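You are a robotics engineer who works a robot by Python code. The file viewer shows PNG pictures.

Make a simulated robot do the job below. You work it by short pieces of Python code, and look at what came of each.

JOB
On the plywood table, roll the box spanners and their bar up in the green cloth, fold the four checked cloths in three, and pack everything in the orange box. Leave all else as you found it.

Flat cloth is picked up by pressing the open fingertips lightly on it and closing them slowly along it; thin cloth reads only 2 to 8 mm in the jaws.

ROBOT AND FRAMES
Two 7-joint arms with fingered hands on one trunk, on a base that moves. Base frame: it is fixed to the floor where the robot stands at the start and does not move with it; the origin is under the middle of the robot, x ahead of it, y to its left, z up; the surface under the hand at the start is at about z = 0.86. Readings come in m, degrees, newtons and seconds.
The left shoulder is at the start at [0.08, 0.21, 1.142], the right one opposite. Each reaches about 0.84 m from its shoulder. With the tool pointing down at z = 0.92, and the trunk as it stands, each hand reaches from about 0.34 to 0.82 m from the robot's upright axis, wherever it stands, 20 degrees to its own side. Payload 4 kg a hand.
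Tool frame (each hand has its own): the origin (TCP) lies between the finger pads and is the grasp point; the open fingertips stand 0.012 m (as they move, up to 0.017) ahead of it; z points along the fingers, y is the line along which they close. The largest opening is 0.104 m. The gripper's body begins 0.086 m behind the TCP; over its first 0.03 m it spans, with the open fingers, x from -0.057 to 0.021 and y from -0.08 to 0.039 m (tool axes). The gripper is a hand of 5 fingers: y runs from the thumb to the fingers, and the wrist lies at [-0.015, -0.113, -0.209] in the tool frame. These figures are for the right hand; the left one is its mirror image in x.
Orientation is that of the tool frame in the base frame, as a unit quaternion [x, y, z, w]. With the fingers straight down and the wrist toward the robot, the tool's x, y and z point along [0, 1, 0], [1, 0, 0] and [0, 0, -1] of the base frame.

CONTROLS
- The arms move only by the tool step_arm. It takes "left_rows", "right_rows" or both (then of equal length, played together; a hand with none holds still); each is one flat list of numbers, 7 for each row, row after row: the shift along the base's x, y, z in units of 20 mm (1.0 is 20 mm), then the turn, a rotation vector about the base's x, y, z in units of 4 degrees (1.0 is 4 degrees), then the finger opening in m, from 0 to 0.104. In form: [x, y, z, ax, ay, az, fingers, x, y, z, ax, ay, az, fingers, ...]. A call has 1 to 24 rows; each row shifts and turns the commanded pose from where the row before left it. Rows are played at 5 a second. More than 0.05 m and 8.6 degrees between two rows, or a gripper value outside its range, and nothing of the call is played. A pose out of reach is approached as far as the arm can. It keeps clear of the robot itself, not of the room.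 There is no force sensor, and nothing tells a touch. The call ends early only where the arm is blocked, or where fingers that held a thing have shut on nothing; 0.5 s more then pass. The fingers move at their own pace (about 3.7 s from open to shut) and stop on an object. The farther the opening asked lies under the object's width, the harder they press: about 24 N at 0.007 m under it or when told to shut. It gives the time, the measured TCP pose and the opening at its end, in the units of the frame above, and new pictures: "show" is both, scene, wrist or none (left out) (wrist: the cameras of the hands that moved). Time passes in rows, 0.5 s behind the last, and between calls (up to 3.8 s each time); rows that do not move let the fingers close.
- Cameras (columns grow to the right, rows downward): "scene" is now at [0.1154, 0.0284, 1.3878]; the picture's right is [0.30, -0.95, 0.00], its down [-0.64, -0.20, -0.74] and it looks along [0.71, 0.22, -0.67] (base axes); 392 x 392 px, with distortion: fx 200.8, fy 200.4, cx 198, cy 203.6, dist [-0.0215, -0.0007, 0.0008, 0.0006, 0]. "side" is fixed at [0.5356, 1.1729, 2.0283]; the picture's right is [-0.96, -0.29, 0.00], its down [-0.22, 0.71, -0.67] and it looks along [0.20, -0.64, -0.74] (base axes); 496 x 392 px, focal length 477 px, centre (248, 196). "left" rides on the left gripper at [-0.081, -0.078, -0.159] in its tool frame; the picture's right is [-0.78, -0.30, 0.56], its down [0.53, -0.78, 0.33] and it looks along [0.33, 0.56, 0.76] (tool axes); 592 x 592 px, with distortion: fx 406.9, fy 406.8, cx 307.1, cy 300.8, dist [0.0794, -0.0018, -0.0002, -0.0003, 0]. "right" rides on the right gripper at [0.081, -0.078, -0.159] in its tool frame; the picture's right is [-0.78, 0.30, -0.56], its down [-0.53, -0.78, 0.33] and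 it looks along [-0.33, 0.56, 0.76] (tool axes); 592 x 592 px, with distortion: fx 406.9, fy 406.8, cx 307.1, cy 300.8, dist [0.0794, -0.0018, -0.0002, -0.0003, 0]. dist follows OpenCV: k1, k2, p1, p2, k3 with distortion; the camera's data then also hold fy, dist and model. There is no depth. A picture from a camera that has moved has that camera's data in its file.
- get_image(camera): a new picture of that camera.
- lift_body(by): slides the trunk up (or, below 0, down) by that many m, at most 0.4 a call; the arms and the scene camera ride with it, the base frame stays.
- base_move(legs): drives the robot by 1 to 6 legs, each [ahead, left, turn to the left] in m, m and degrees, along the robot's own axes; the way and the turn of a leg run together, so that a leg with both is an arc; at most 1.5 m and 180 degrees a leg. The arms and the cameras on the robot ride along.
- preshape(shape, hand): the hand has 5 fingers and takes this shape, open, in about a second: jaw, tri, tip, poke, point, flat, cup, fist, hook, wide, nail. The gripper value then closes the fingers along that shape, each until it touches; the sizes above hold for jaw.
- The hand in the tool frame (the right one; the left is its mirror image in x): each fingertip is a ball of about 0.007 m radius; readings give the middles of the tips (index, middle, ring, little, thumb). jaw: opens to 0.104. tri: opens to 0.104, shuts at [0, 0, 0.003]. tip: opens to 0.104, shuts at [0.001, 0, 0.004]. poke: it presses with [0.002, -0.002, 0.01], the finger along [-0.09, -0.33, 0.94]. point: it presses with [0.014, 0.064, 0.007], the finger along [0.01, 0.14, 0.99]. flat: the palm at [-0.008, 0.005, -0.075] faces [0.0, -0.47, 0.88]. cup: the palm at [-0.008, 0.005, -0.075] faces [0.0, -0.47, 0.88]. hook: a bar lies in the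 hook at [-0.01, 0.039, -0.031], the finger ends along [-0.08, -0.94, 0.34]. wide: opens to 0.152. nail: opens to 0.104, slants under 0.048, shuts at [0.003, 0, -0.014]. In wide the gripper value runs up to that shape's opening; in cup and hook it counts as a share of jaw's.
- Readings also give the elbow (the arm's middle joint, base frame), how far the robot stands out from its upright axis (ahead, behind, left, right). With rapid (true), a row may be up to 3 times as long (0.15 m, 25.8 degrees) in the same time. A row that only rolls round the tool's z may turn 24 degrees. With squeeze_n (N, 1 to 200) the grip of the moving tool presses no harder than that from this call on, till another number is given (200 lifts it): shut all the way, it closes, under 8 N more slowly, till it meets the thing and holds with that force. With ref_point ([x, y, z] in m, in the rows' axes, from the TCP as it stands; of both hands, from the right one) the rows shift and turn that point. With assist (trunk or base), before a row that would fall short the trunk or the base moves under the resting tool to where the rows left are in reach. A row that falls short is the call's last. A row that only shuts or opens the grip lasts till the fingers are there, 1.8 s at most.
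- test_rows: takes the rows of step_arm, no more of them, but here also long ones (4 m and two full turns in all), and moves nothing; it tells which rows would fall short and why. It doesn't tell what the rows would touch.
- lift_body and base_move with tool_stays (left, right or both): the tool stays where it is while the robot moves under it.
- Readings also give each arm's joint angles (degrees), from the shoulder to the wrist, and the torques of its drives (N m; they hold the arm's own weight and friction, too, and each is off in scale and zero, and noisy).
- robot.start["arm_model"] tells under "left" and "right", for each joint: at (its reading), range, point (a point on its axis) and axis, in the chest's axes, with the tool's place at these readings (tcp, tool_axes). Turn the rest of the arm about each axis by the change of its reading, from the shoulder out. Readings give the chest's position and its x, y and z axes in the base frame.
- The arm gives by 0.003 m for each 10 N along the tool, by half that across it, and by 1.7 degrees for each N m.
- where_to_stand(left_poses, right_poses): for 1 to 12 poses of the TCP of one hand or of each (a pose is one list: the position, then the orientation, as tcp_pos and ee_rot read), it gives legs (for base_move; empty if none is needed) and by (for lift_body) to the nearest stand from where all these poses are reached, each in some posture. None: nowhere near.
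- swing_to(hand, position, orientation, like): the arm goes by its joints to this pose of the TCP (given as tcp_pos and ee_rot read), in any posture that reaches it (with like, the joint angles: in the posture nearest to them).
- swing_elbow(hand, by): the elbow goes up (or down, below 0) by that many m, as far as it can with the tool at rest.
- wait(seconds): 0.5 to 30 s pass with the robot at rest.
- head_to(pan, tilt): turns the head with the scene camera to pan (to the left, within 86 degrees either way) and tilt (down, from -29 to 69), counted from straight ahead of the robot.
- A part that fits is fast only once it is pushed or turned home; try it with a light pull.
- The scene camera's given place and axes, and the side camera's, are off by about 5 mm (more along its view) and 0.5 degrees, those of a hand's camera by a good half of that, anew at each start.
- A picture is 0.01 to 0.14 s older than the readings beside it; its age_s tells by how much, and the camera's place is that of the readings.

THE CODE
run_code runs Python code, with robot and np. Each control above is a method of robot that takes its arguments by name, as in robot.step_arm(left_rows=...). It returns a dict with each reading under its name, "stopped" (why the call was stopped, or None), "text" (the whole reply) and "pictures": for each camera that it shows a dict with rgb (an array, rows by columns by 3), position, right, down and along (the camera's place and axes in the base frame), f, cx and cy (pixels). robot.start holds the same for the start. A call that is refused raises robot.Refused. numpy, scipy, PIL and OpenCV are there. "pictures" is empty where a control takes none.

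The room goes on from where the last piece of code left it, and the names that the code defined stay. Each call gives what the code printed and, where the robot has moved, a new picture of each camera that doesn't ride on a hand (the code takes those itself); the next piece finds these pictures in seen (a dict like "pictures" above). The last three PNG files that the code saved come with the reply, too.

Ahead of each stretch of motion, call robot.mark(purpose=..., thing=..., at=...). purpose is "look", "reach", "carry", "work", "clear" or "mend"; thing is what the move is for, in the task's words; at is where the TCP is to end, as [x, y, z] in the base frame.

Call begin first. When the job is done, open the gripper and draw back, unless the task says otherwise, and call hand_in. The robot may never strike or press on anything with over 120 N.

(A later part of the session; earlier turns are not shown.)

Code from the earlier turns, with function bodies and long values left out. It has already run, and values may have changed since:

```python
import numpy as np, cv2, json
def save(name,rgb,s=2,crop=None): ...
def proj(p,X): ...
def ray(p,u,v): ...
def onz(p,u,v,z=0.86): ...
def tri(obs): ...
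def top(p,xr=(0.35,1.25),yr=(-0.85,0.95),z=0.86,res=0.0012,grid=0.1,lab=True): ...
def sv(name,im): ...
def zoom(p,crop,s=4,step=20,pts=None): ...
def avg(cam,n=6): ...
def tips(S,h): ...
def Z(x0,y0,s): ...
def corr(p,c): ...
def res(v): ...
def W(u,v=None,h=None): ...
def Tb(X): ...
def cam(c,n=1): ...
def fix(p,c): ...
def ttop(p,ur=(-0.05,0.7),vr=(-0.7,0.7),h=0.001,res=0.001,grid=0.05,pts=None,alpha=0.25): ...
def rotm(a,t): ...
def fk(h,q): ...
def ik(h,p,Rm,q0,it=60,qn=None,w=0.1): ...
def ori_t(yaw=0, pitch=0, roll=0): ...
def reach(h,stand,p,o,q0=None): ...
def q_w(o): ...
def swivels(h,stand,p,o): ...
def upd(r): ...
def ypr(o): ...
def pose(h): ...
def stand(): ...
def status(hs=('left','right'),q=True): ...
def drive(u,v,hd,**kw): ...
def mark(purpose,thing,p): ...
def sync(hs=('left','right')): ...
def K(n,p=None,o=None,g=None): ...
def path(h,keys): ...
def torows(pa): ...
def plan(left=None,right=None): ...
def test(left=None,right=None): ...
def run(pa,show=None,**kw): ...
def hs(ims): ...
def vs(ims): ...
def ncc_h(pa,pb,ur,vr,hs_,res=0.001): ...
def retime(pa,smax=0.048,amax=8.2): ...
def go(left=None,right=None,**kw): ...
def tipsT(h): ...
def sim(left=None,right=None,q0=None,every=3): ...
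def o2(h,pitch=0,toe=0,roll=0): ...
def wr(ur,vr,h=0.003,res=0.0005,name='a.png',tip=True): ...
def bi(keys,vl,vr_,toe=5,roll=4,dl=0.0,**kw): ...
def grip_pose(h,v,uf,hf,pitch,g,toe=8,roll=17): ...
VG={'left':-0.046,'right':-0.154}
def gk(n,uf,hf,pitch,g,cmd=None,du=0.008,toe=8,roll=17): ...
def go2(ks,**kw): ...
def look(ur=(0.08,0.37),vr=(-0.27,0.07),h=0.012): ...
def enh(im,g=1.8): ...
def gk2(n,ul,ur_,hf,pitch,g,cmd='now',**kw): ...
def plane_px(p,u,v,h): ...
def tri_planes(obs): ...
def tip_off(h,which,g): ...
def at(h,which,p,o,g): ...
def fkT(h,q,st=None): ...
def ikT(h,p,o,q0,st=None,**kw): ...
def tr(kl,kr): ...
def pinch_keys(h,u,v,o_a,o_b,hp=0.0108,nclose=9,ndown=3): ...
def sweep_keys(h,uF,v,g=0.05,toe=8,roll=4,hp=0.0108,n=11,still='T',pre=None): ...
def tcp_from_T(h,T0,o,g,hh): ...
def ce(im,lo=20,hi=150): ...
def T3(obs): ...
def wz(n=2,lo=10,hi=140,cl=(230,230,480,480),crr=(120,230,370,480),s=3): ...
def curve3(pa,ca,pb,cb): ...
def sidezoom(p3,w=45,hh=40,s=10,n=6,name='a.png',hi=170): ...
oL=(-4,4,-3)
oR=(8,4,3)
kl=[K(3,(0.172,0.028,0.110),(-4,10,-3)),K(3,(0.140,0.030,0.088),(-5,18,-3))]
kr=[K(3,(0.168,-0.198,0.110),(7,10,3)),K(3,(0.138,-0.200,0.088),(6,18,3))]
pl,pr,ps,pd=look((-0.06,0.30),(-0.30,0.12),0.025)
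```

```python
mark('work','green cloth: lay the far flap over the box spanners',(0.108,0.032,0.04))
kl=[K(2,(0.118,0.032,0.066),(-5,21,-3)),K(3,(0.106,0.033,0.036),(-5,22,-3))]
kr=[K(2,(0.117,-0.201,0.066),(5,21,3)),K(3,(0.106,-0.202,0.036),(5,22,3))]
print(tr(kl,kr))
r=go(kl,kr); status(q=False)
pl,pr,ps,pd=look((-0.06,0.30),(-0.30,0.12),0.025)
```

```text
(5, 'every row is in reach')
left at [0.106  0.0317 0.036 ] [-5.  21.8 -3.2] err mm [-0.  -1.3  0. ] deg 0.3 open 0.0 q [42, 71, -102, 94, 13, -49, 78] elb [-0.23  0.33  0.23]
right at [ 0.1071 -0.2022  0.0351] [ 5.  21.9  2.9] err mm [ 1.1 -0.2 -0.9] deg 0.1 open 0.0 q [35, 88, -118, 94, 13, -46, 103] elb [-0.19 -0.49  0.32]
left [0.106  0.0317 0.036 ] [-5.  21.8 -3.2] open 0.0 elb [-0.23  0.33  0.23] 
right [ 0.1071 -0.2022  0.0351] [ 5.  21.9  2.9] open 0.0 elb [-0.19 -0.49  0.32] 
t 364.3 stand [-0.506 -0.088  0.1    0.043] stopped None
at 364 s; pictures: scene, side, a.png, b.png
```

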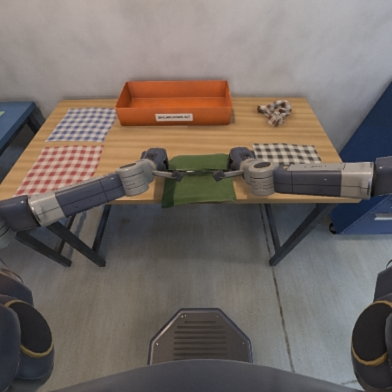

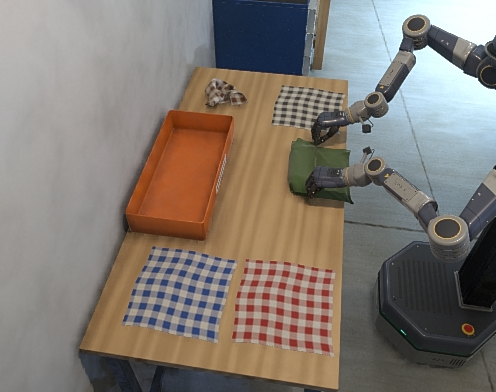

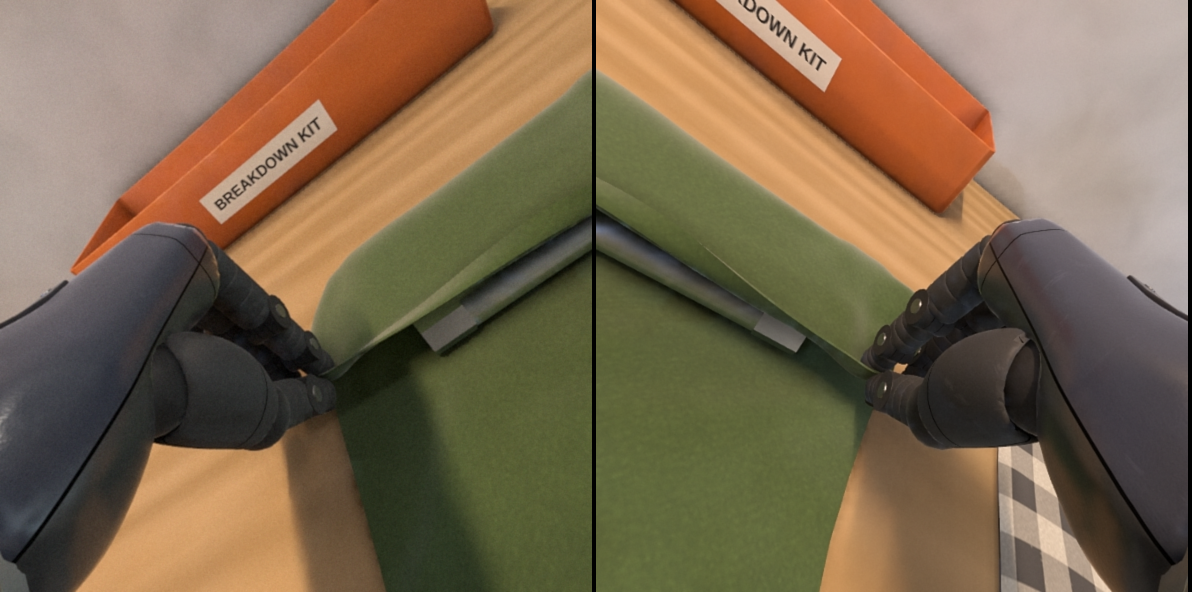

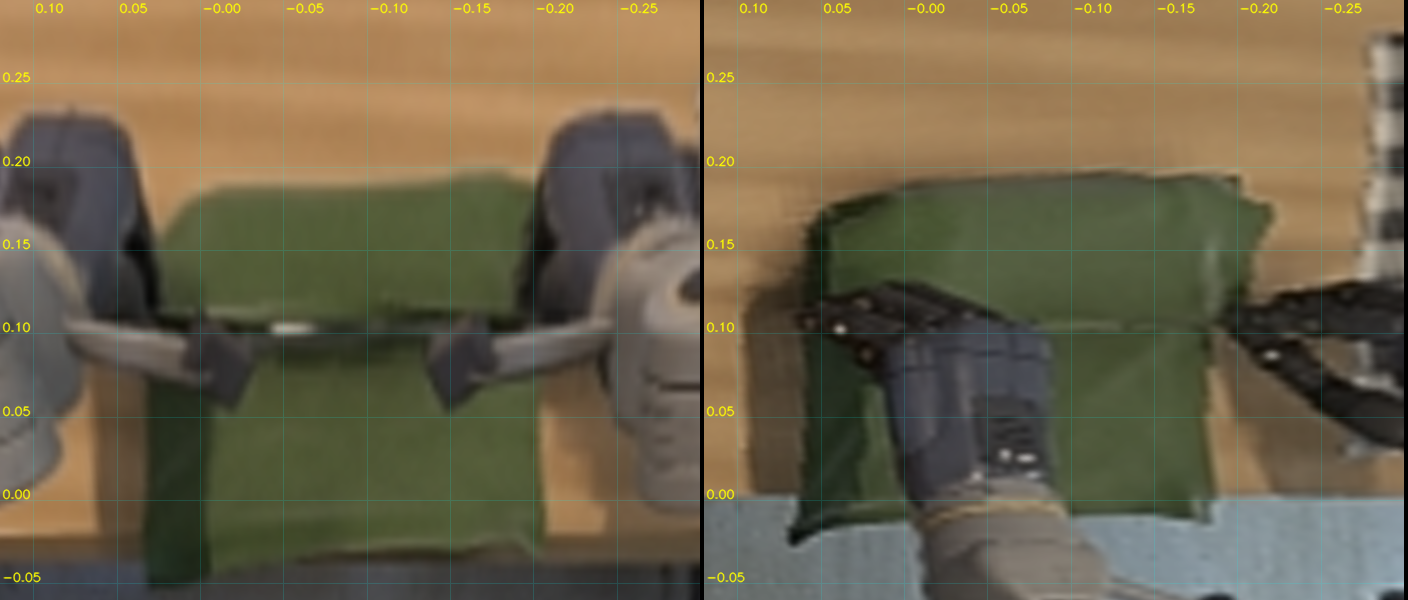

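```python
VG['left']=-0.034; VG['right']=-0.142
for g,pi in((0.104,3),(0.066,4.5)):
    k=gk(1,0.208,0.014,pi,g,du=0)
    for h in k:
        p,o=k[h][1],k[h][2]
        print(h,g,p.round(4),np.round(o,1),{w:(p+ori_t(*o).apply(tip_off(h,w,g))).round(4).tolist() for w in('index','middle','T')})
ks=[gk(8,0.205,0.06,6,0.104,du=0),gk(4,0.208,0.014,3,0.104,du=0)]
print(tr([k['left'] for k in ks],[k['right'] for k in ks]))
```

```text
left 0.104 [ 0.148  -0.034   0.0176] [ -8.    3.  -16.6] {'index': [0.2055, -0.0491, 0.0186], 'middle': [0.208, -0.0329, 0.014], 'T': [0.0897, -0.0267, 0.0117]}
right 0.104 [ 0.148  -0.142   0.0176] [ 8.   3.  16.6] {'index': [0.2055, -0.1269, 0.0186], 'middle': [0.208, -0.1431, 0.014], 'T': [0.0897, -0.1493, 0.0117]}
left 0.066 [ 0.1667 -0.034   0.0175] [ -8.    4.5 -16.4] {'index': [0.2054, -0.0464, 0.0185], 'middle': [0.208, -0.0302, 0.014], 'T': [0.1273, -0.0293, 0.0115]}
right 0.066 [ 0.1667 -0.142   0.0175] [ 8.   4.5 16.4] {'index': [0.2054, -0.1296, 0.0185], 'middle': [0.208, -0.1458, 0.014], 'T': [0.1273, -0.1467, 0.0115]}
(12, 'every row is in reach')
at 364 s; pictures: scene, side
```

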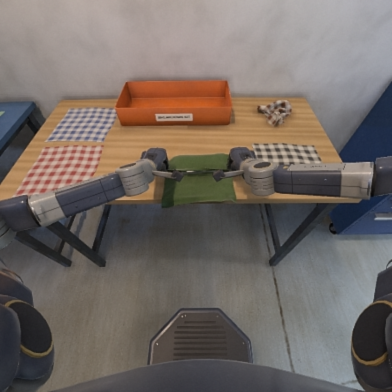

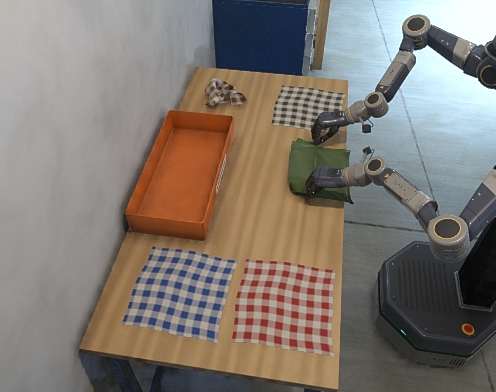

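```python
mark('clear','green cloth: let go of the far flap',(0.10,0.033,0.07))
kl=[K(4,(0.098,0.033,0.038),(-5,22,-3),0.104),K(3,(0.098,0.030,0.072),(-5,20,-4),0.104)]
kr=[K(4,(0.098,-0.202,0.038),(5,22,3),0.104),K(3,(0.098,-0.200,0.072),(5,20,4),0.104)]
r=go(kl,kr)
mark('reach','green cloth with the box spanners: snug the bundle',(0.146,-0.034,0.06))
ks=[gk(8,0.206,0.066,6,0.104,cmd='now',du=0)]
r=go2(ks); status(q=False)
pl,pr,ps,pd=look((-0.06,0.30),(-0.30,0.12),0.025)
```

```text
left at [0.0976 0.0297 0.0722] [-5.3 19.8 -4.2] err mm [-0.4 -0.3  0.2] deg 0.4 open 0.096 q [43, 77, -99, 98, 23, -51, 75] elb [-0.23  0.34  0.26]
right at [ 0.0986 -0.1992  0.0718] [ 4.7 19.6  4.3] err mm [ 0.6  0.8 -0.2] deg 0.5 open 0.0978 q [36, 96, -116, 98, 24, -45, 100] elb [-0.19 -0.49  0.36]
left at [ 0.1458 -0.0342  0.0667] [ -8.3   6.  -16.2] err mm [-0.1 -0.2  0.2] deg 0.2 open 0.096 q [29, 82, -95, 73, 63, -40, 52] elb [-0.18  0.28  0.29]
right at [ 0.1473 -0.1416  0.0664] [ 8.2  5.9 16. ] err mm [ 1.5  0.4 -0.1] deg 0.3 open 0.0978 q [23, 100, -120, 73, 78, -24, 64] elb [-0.16 -0.43  0.39]
left [ 0.1458 -0.0342  0.0667] [ -8.3   6.  -16.2] open 0.096 elb [-0.18  0.28  0.29] 
right [ 0.1473 -0.1416  0.0664] [ 8.2  5.9 16. ] open 0.0978 elb [-0.16 -0.43  0.39] 
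t 368.6 stand [-0.506 -0.088  0.1    0.043] stopped None
at 370 s; pictures: scene, side, a.png, b.png
```

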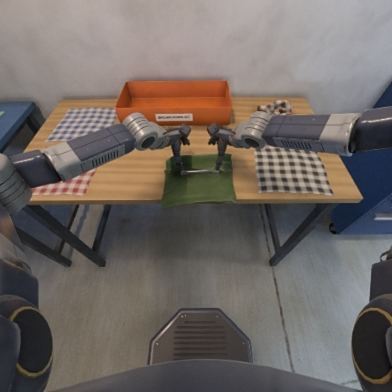

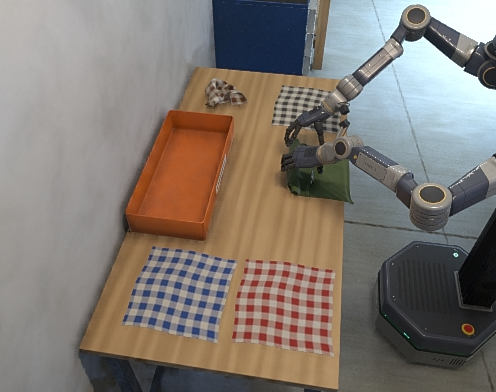

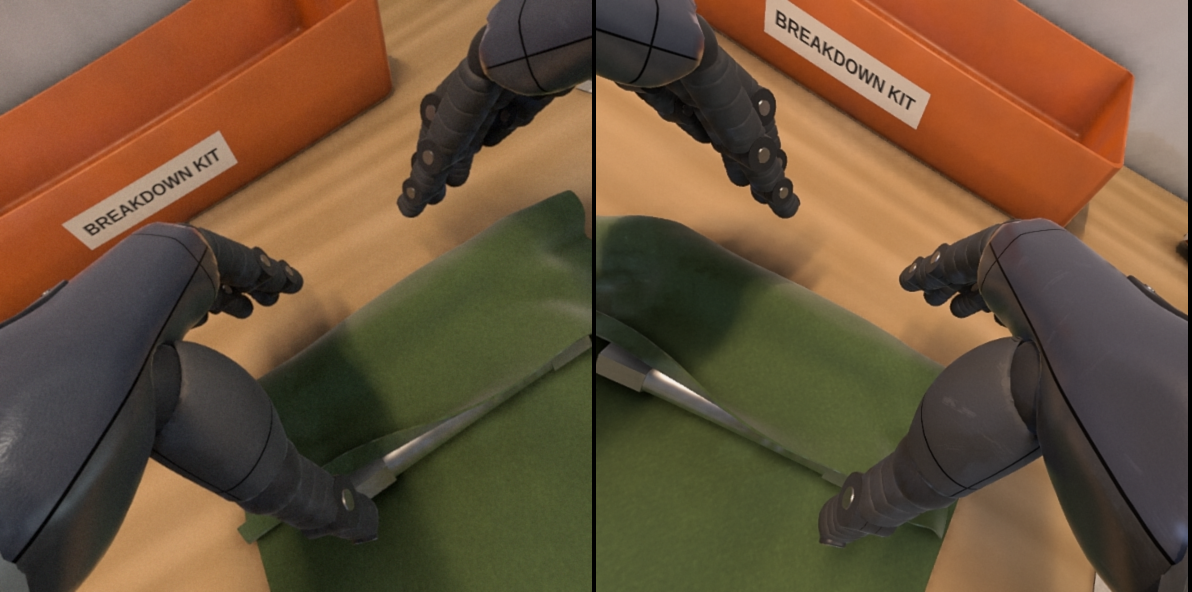

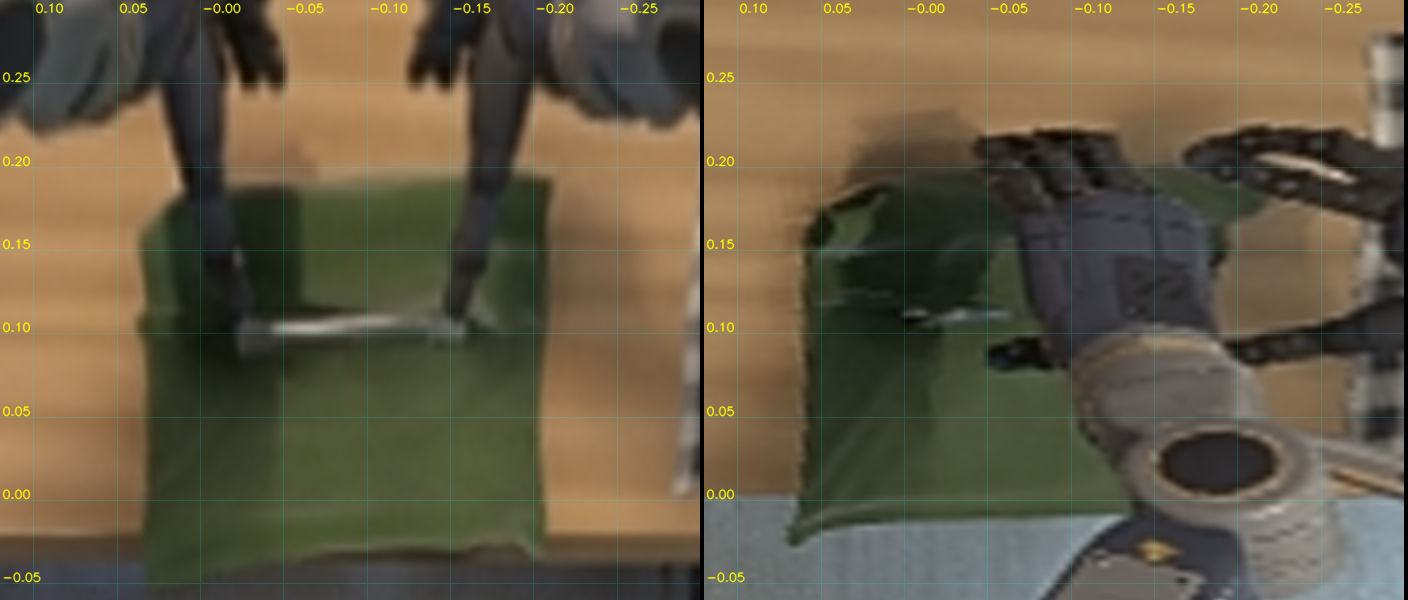

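```python
pl,pr=wr((0.04,0.25),(-0.24,0.07),0.012,0.0005)
print(tipsT('left').round(4),tipsT('right').round(4))
```

```text
[[ 0.2002 -0.0489  0.0695]
 [ 0.2068 -0.0331  0.0669]
 [ 0.2095 -0.018   0.0642]
 [ 0.2083  0.004   0.0789]
 [ 0.0879 -0.0265  0.0592]] [[ 0.2032 -0.1272  0.0704]
 [ 0.2075 -0.1432  0.0663]
 [ 0.2116 -0.1584  0.0651]
 [ 0.209  -0.1791  0.0794]
 [ 0.088  -0.1496  0.0576]]
at 372 s; pictures: a.png, b.png
```

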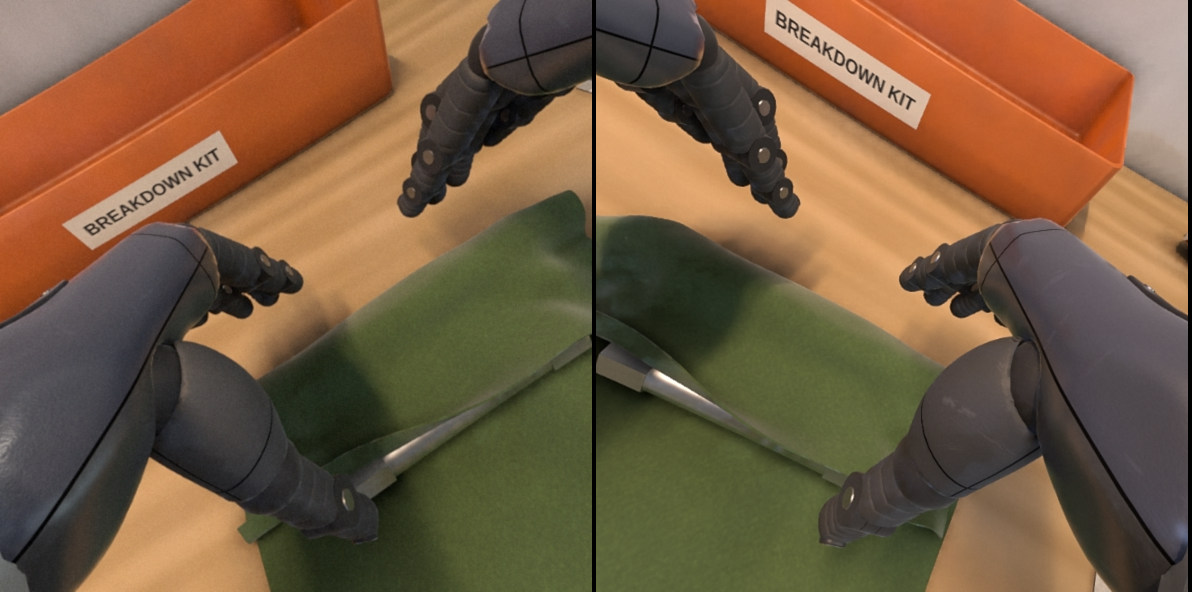

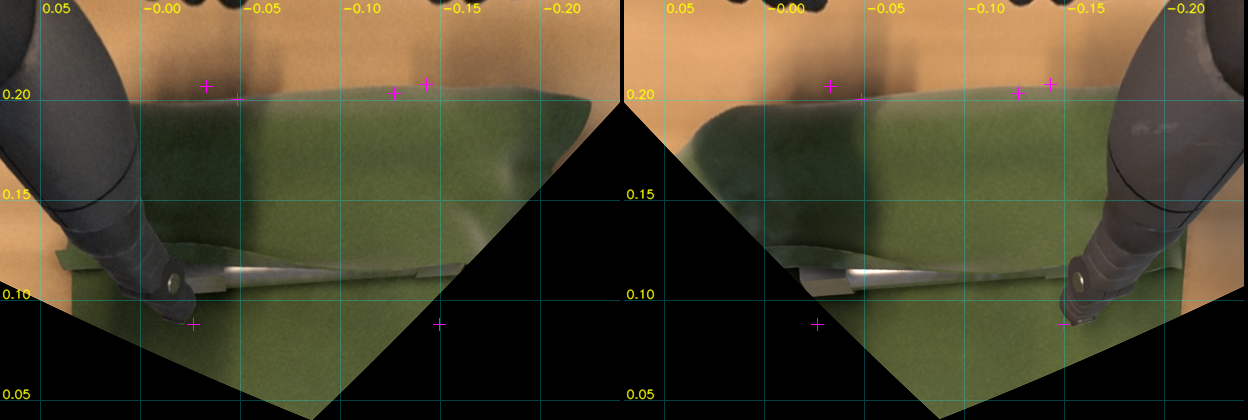

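```python
mark('work','green cloth with the box spanners: snug the bundle',(0.165,-0.034,0.018))
ks=[gk2(4,0.208,0.212,0.0145,3,0.104), gk2(4,0.204,0.206,0.0142,3.6,0.085,cmd=None), gk2(5,0.202,0.202,0.0142,4.5,0.064,cmd=None), gk2(1,0.202,0.202,0.0142,4.5,0.064)]
r=go2(ks,squeeze_n=15); status(q=False)
pl,pr,ps,pd=look((-0.06,0.30),(-0.30,0.12),0.025)
print(tipsT('left').round(4),tipsT('right').round(4))
```

```text
left at [ 0.1619 -0.0338  0.0173] [ -8.2   4.2 -16.6] err mm [ 0.3  0.2 -0.5] deg 0.4 open 0.0643 q [25, 78, -97, 64, 66, -36, 46] elb [-0.17  0.26  0.26]
right at [ 0.1638 -0.142   0.0183] [ 8.2  4.  16.3] err mm [ 2.2 -0.   0.5] deg 0.5 open 0.0595 q [20, 92, -121, 64, 84, -22, 54] elb [-0.15 -0.42  0.35]
left [ 0.1619 -0.0338  0.0173] [ -8.2   4.2 -16.6] open 0.0643 elb [-0.17  0.26  0.26] 
right [ 0.1638 -0.142   0.0183] [ 8.2  4.  16.3] open 0.0595 elb [-0.15 -0.42  0.35] 
t 375.7 stand [-0.506 -0.088  0.1    0.042] stopped None
[[ 0.2001 -0.0459  0.0177]
 [ 0.202  -0.031   0.014 ]
 [ 0.2051 -0.0142  0.012 ]
 [ 0.2094  0.0042  0.0193]
 [ 0.1217 -0.0283  0.0111]] [[ 0.2034 -0.1287  0.0176]
 [ 0.2064 -0.1449  0.0149]
 [ 0.2102 -0.1615  0.0142]
 [ 0.2121 -0.1795  0.0217]
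 [ 0.1353 -0.1441  0.0132]]
at 376 s; pictures: scene, side, a.png, b.png
```

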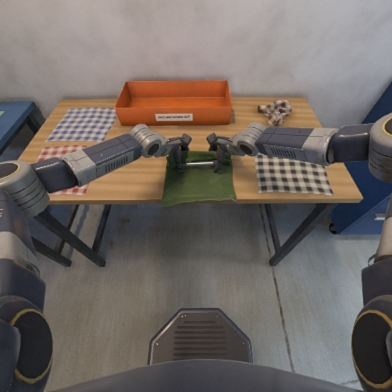

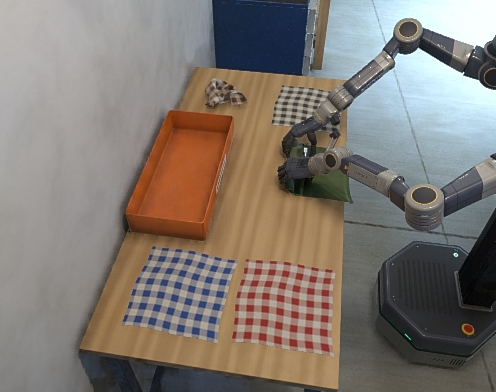

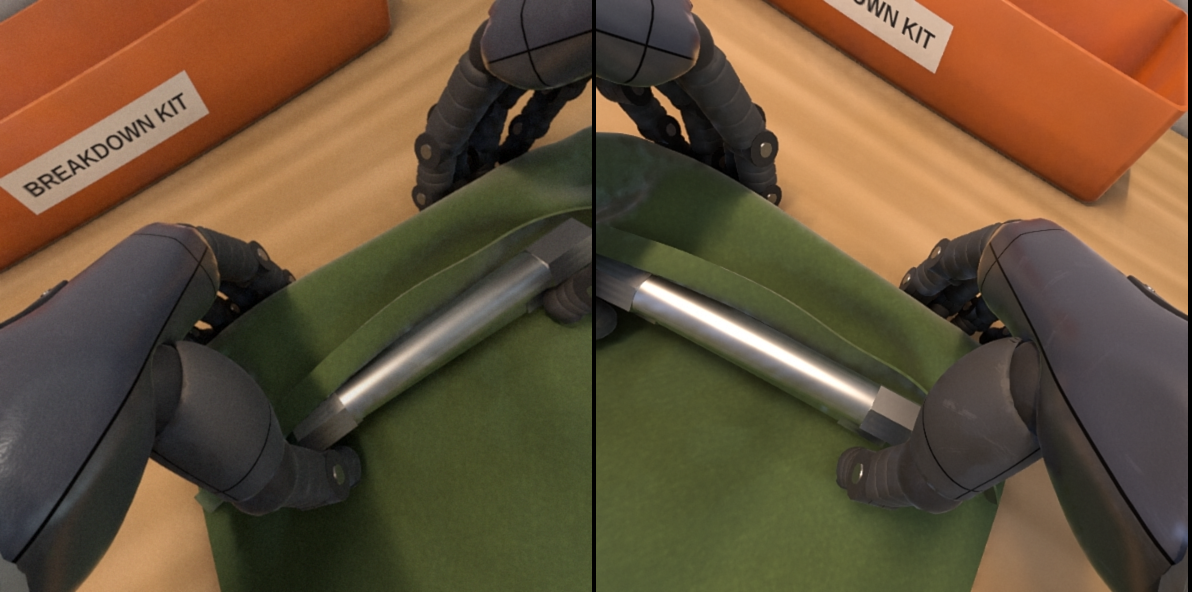

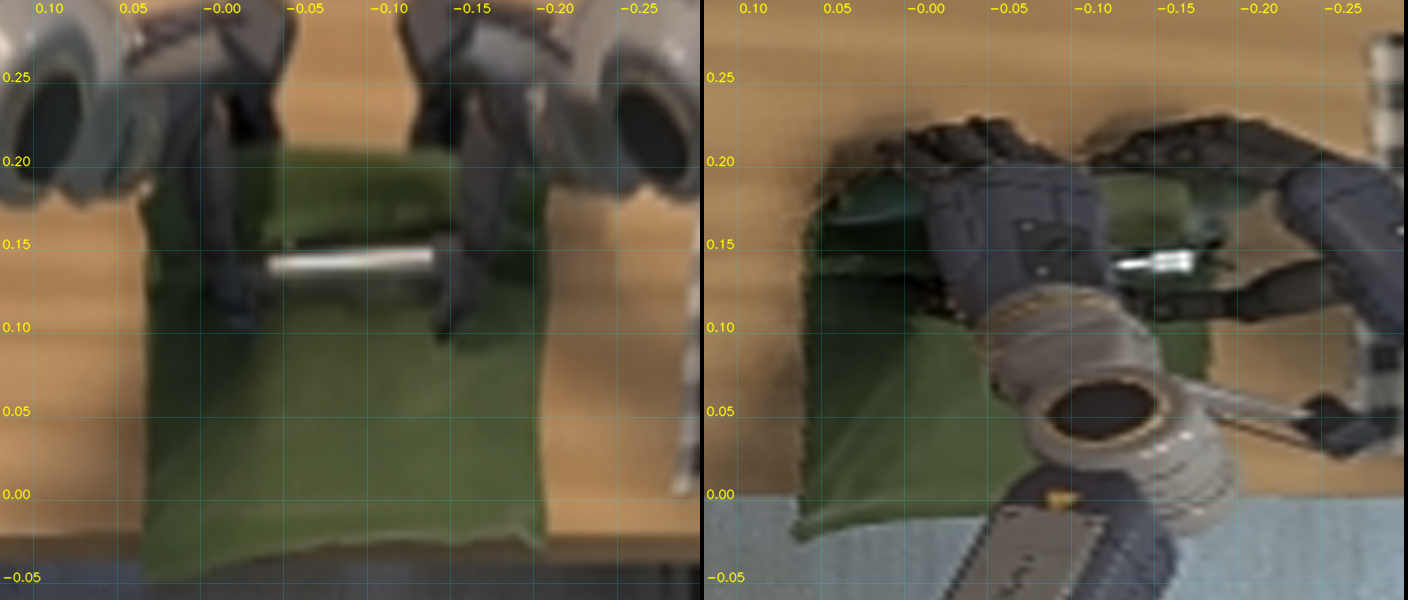

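```python
pl,pr=cam('left',2),cam('right',2)
a=dict(pl); a['rgb']=ce(pl['rgb'],10,200); b=dict(pr); b['rgb']=ce(pr['rgb'],10,200)
sv('a.png',zoom(a,(180,110,592,530),3,20)); sv('b.png',zoom(b,(0,110,412,530),3,20))
```

```text
at 376 s; pictures: a.png, b.png
```

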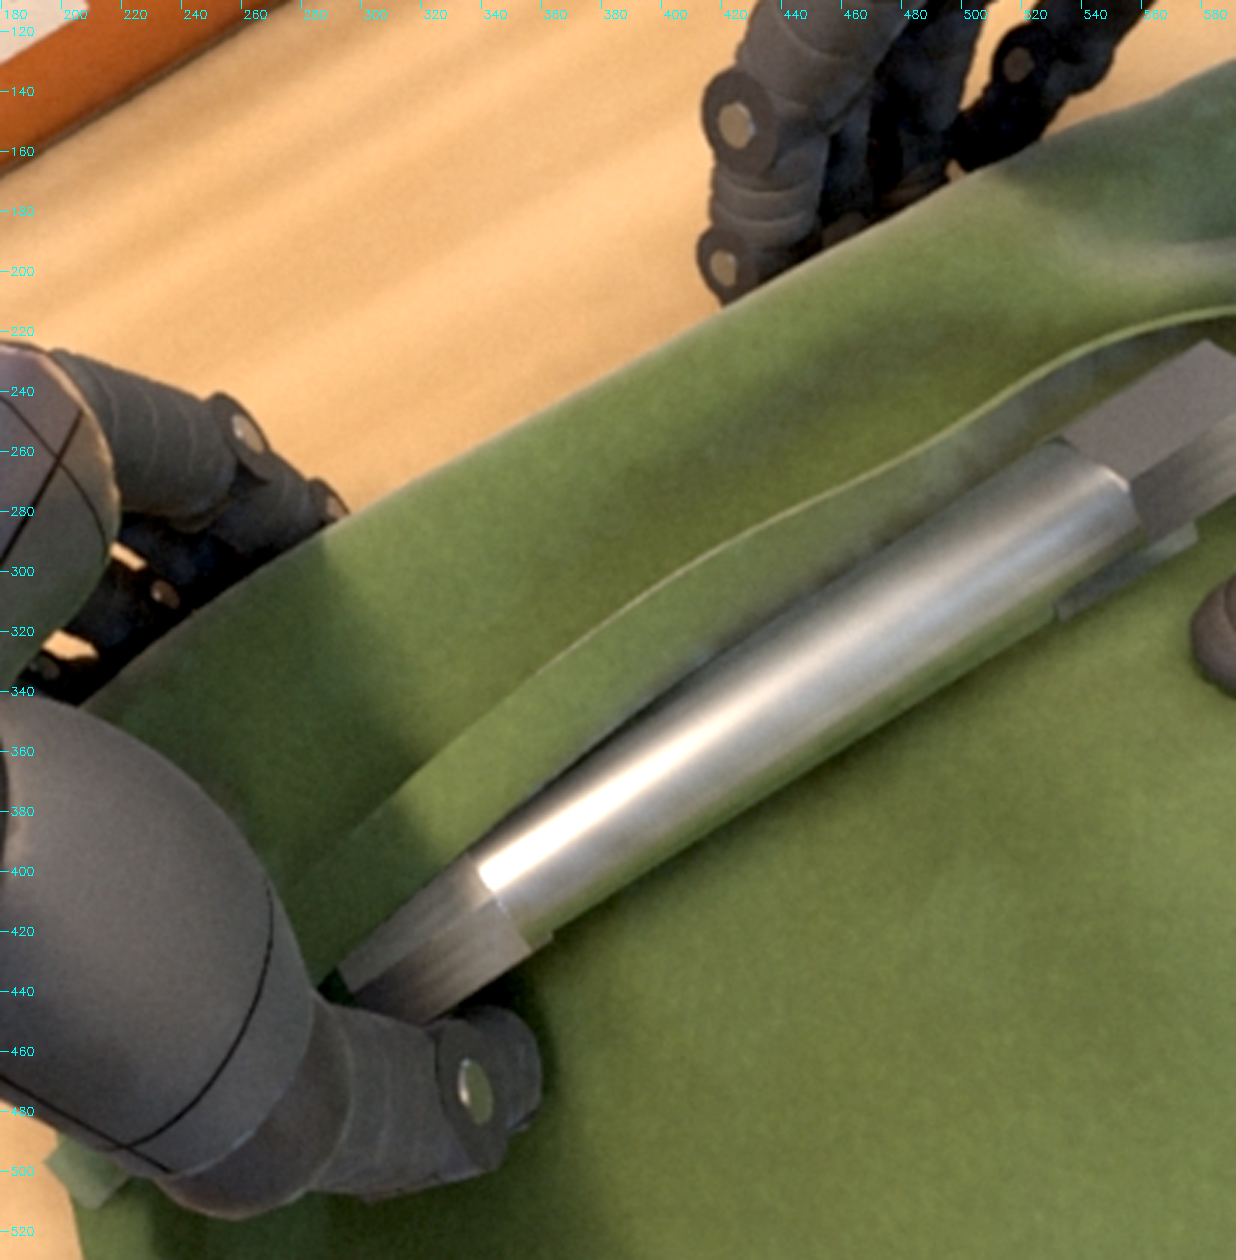

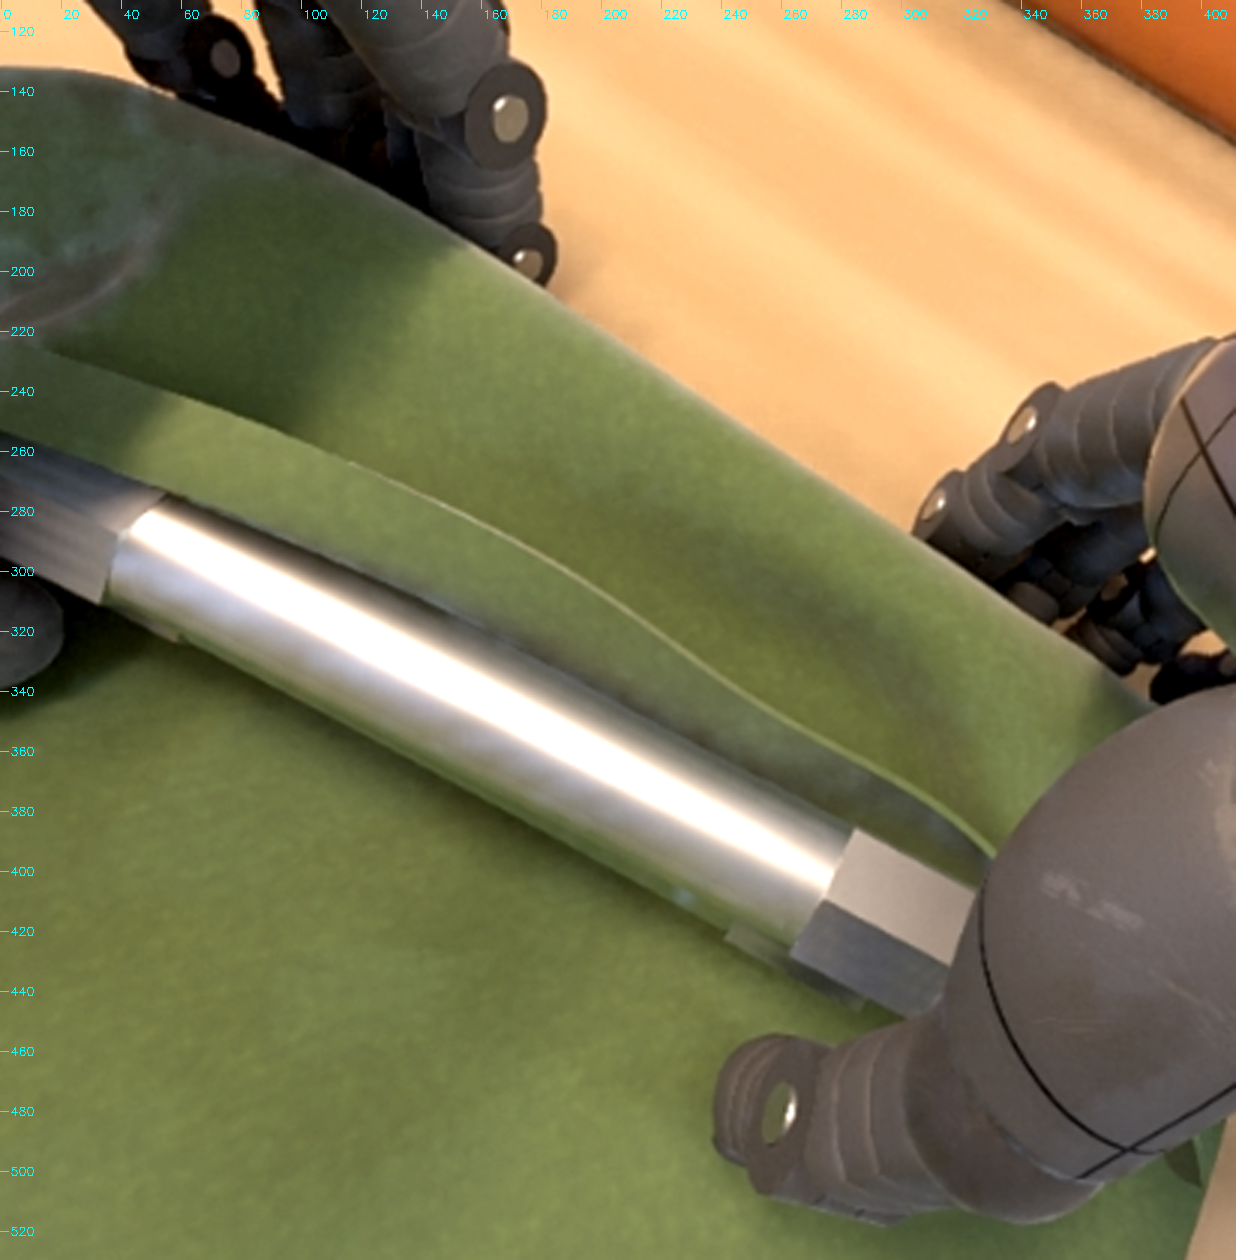

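```python
print('D right hex top corner',T3([(pl,533,255),(pr,284,386)]), T3([(pl,556,271),(pr,274,409)]))
print('D left hex',T3([(pl,335,394),(pr,55,274)]),T3([(pl,345,409),(pr,39,289)]))
print('E',T3([(pl,532,315),(pr,241,423)]),T3([(pl,363,421),(pr,59,324)]))
eb=[(10,224),(60,242),(115,264),(160,284),(200,308),(240,337),(280,359),(310,376),(330,394)]
ea=[(300,384),(330,357),(360,333),(400,304),(440,281),(480,262),(520,238),(550,222),(580,215)]
print(curve3(pl,ea,pr,eb))
```

```text
D right hex top corner (array([ 0.151 , -0.1397,  0.0305]), array([0.0001, 0.0001])) (array([ 0.1402, -0.1406,  0.0302]), array([0.0002, 0.0002]))
D left hex (array([ 0.1415, -0.0412,  0.0327]), array([0., 0.])) (array([ 0.1336, -0.0419,  0.0328]), array([0.0003, 0.0003]))
E (array([ 0.1392, -0.1329,  0.0035]), array([0.0007, 0.0007])) (array([ 0.1358, -0.0444,  0.0057]), array([0.0006, 0.0006]))
[[ 0.1509 -0.031   0.0375  0.1   ]
 [ 0.1576 -0.0468  0.032   0.2   ]
 [ 0.1592 -0.0631  0.0335  0.1   ]
 [ 0.1483 -0.08    0.055   0.1   ]
 [ 0.1229 -0.0829  0.0965  0.1   ]
 [ 0.1515 -0.1159  0.046   0.1   ]
 [ 0.1703 -0.1511  0.0145  0.1   ]
 [ 0.1587 -0.1537  0.033   0.1   ]
 [ 0.1489 -0.1561  0.043   7.6   ]]
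at 376 s; pictures: none, as the robot has not moved
```

```python
mark('work','green cloth with the box spanners: snug the bundle',(0.17,-0.034,0.024))
ks=[gk2(3,0.202,0.201,0.018,3,0.057,cmd=None), gk2(3,0.202,0.200,0.0205,2,0.049,cmd=None)]
print(tr([k['left'] for k in ks],[k['right'] for k in ks]))
r=go2(ks,squeeze_n=10); status(q=False)
pl,pr,ps,pd=look((-0.06,0.30),(-0.30,0.12),0.025)
print(tipsT('left').round(4),tipsT('right').round(4))
```

```text
(6, 'every row is in reach')
left at [ 0.169  -0.0333  0.0264] [ -8.2   1.9 -17. ] err mm [-0.2  0.7  0.3] deg 0.3 open 0.0488 q [23, 79, -94, 60, 72, -39, 41] elb [-0.16  0.26  0.27]
right at [ 0.1688 -0.1418  0.0259] [ 8.4  1.4 16.6] err mm [ 1.5  0.2 -0.2] deg 0.7 open 0.0503 q [20, 91, -117, 60, 92, -27, 44] elb [-0.15 -0.42  0.34]
left [ 0.169  -0.0333  0.0264] [ -8.2   1.9 -17. ] open 0.0488 elb [-0.16  0.26  0.27] 
right [ 0.1688 -0.1418  0.0259] [ 8.4  1.4 16.6] open 0.0503 elb [-0.15 -0.42  0.34] 
t 377.8 stand [-0.506 -0.088  0.1    0.042] stopped None
[[ 0.199  -0.0442  0.026 ]
 [ 0.2032 -0.0294  0.0208]
 [ 0.2014 -0.0122  0.0189]
 [ 0.2061  0.0055  0.0273]
 [ 0.1379 -0.0296  0.0224]] [[ 0.1998 -0.1309  0.0238]
 [ 0.2017 -0.1468  0.0191]
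 [ 0.2044 -0.1635  0.0183]
 [ 0.2089 -0.18    0.0268]
 [ 0.1353 -0.1455  0.0215]]
at 378 s; pictures: scene, side, a.png, b.png
```

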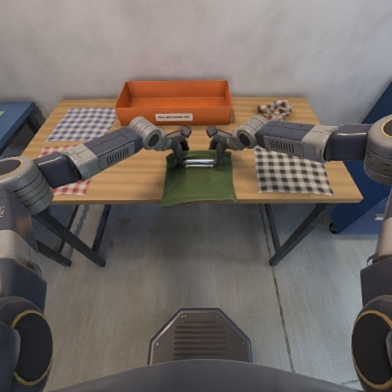

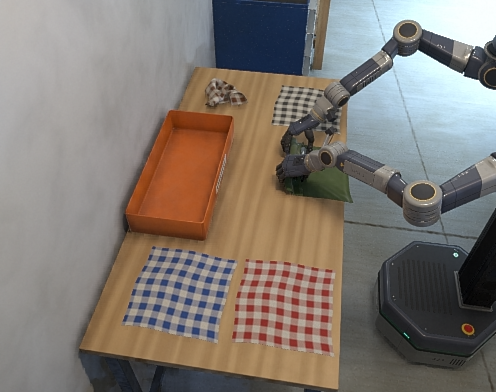

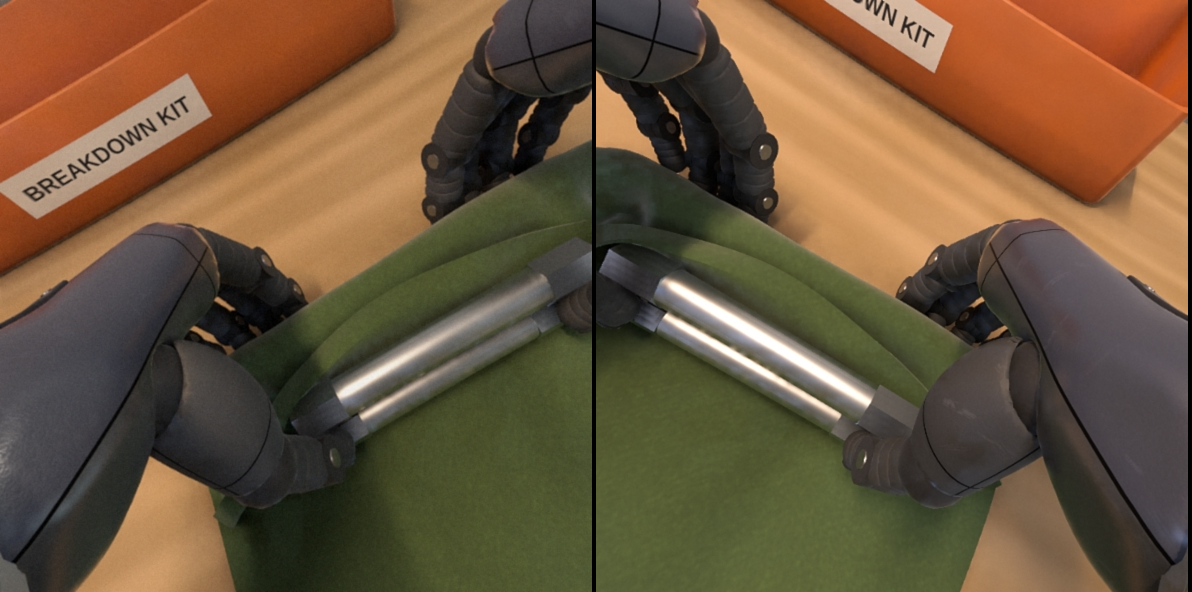

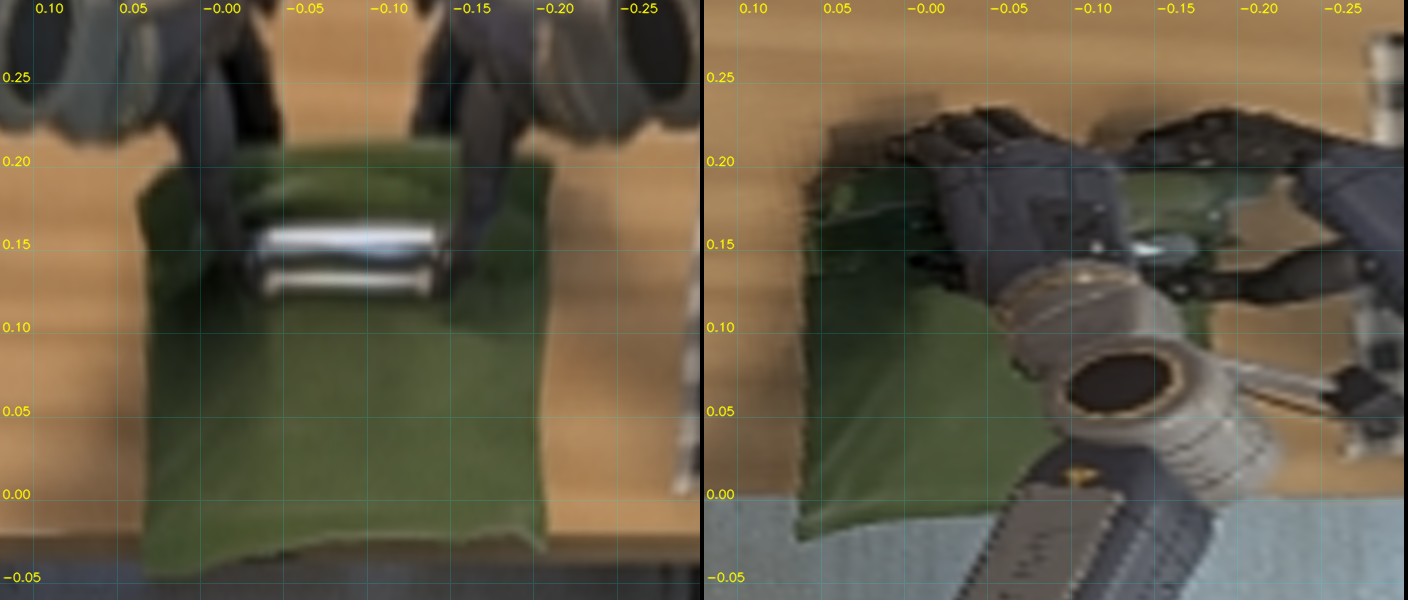

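```python
pl,pr=cam('left',2),cam('right',2); ps=cam('scene',6); pd=cam('side',6)
a=dict(pl); a['rgb']=ce(pl['rgb'],10,200); b=dict(pr); b['rgb']=ce(pr['rgb'],10,200)
sv('a.png',zoom(a,(180,110,592,530),3,20)); sv('b.png',zoom(b,(0,110,412,530),3,20))
c=dict(ps); c['rgb']=ce(ps['rgb'],10,200)
sv('c.png',zoom(c,(160,140,240,190),14,10))
```

```text
at 378 s; pictures: a.png, b.png, c.png
```

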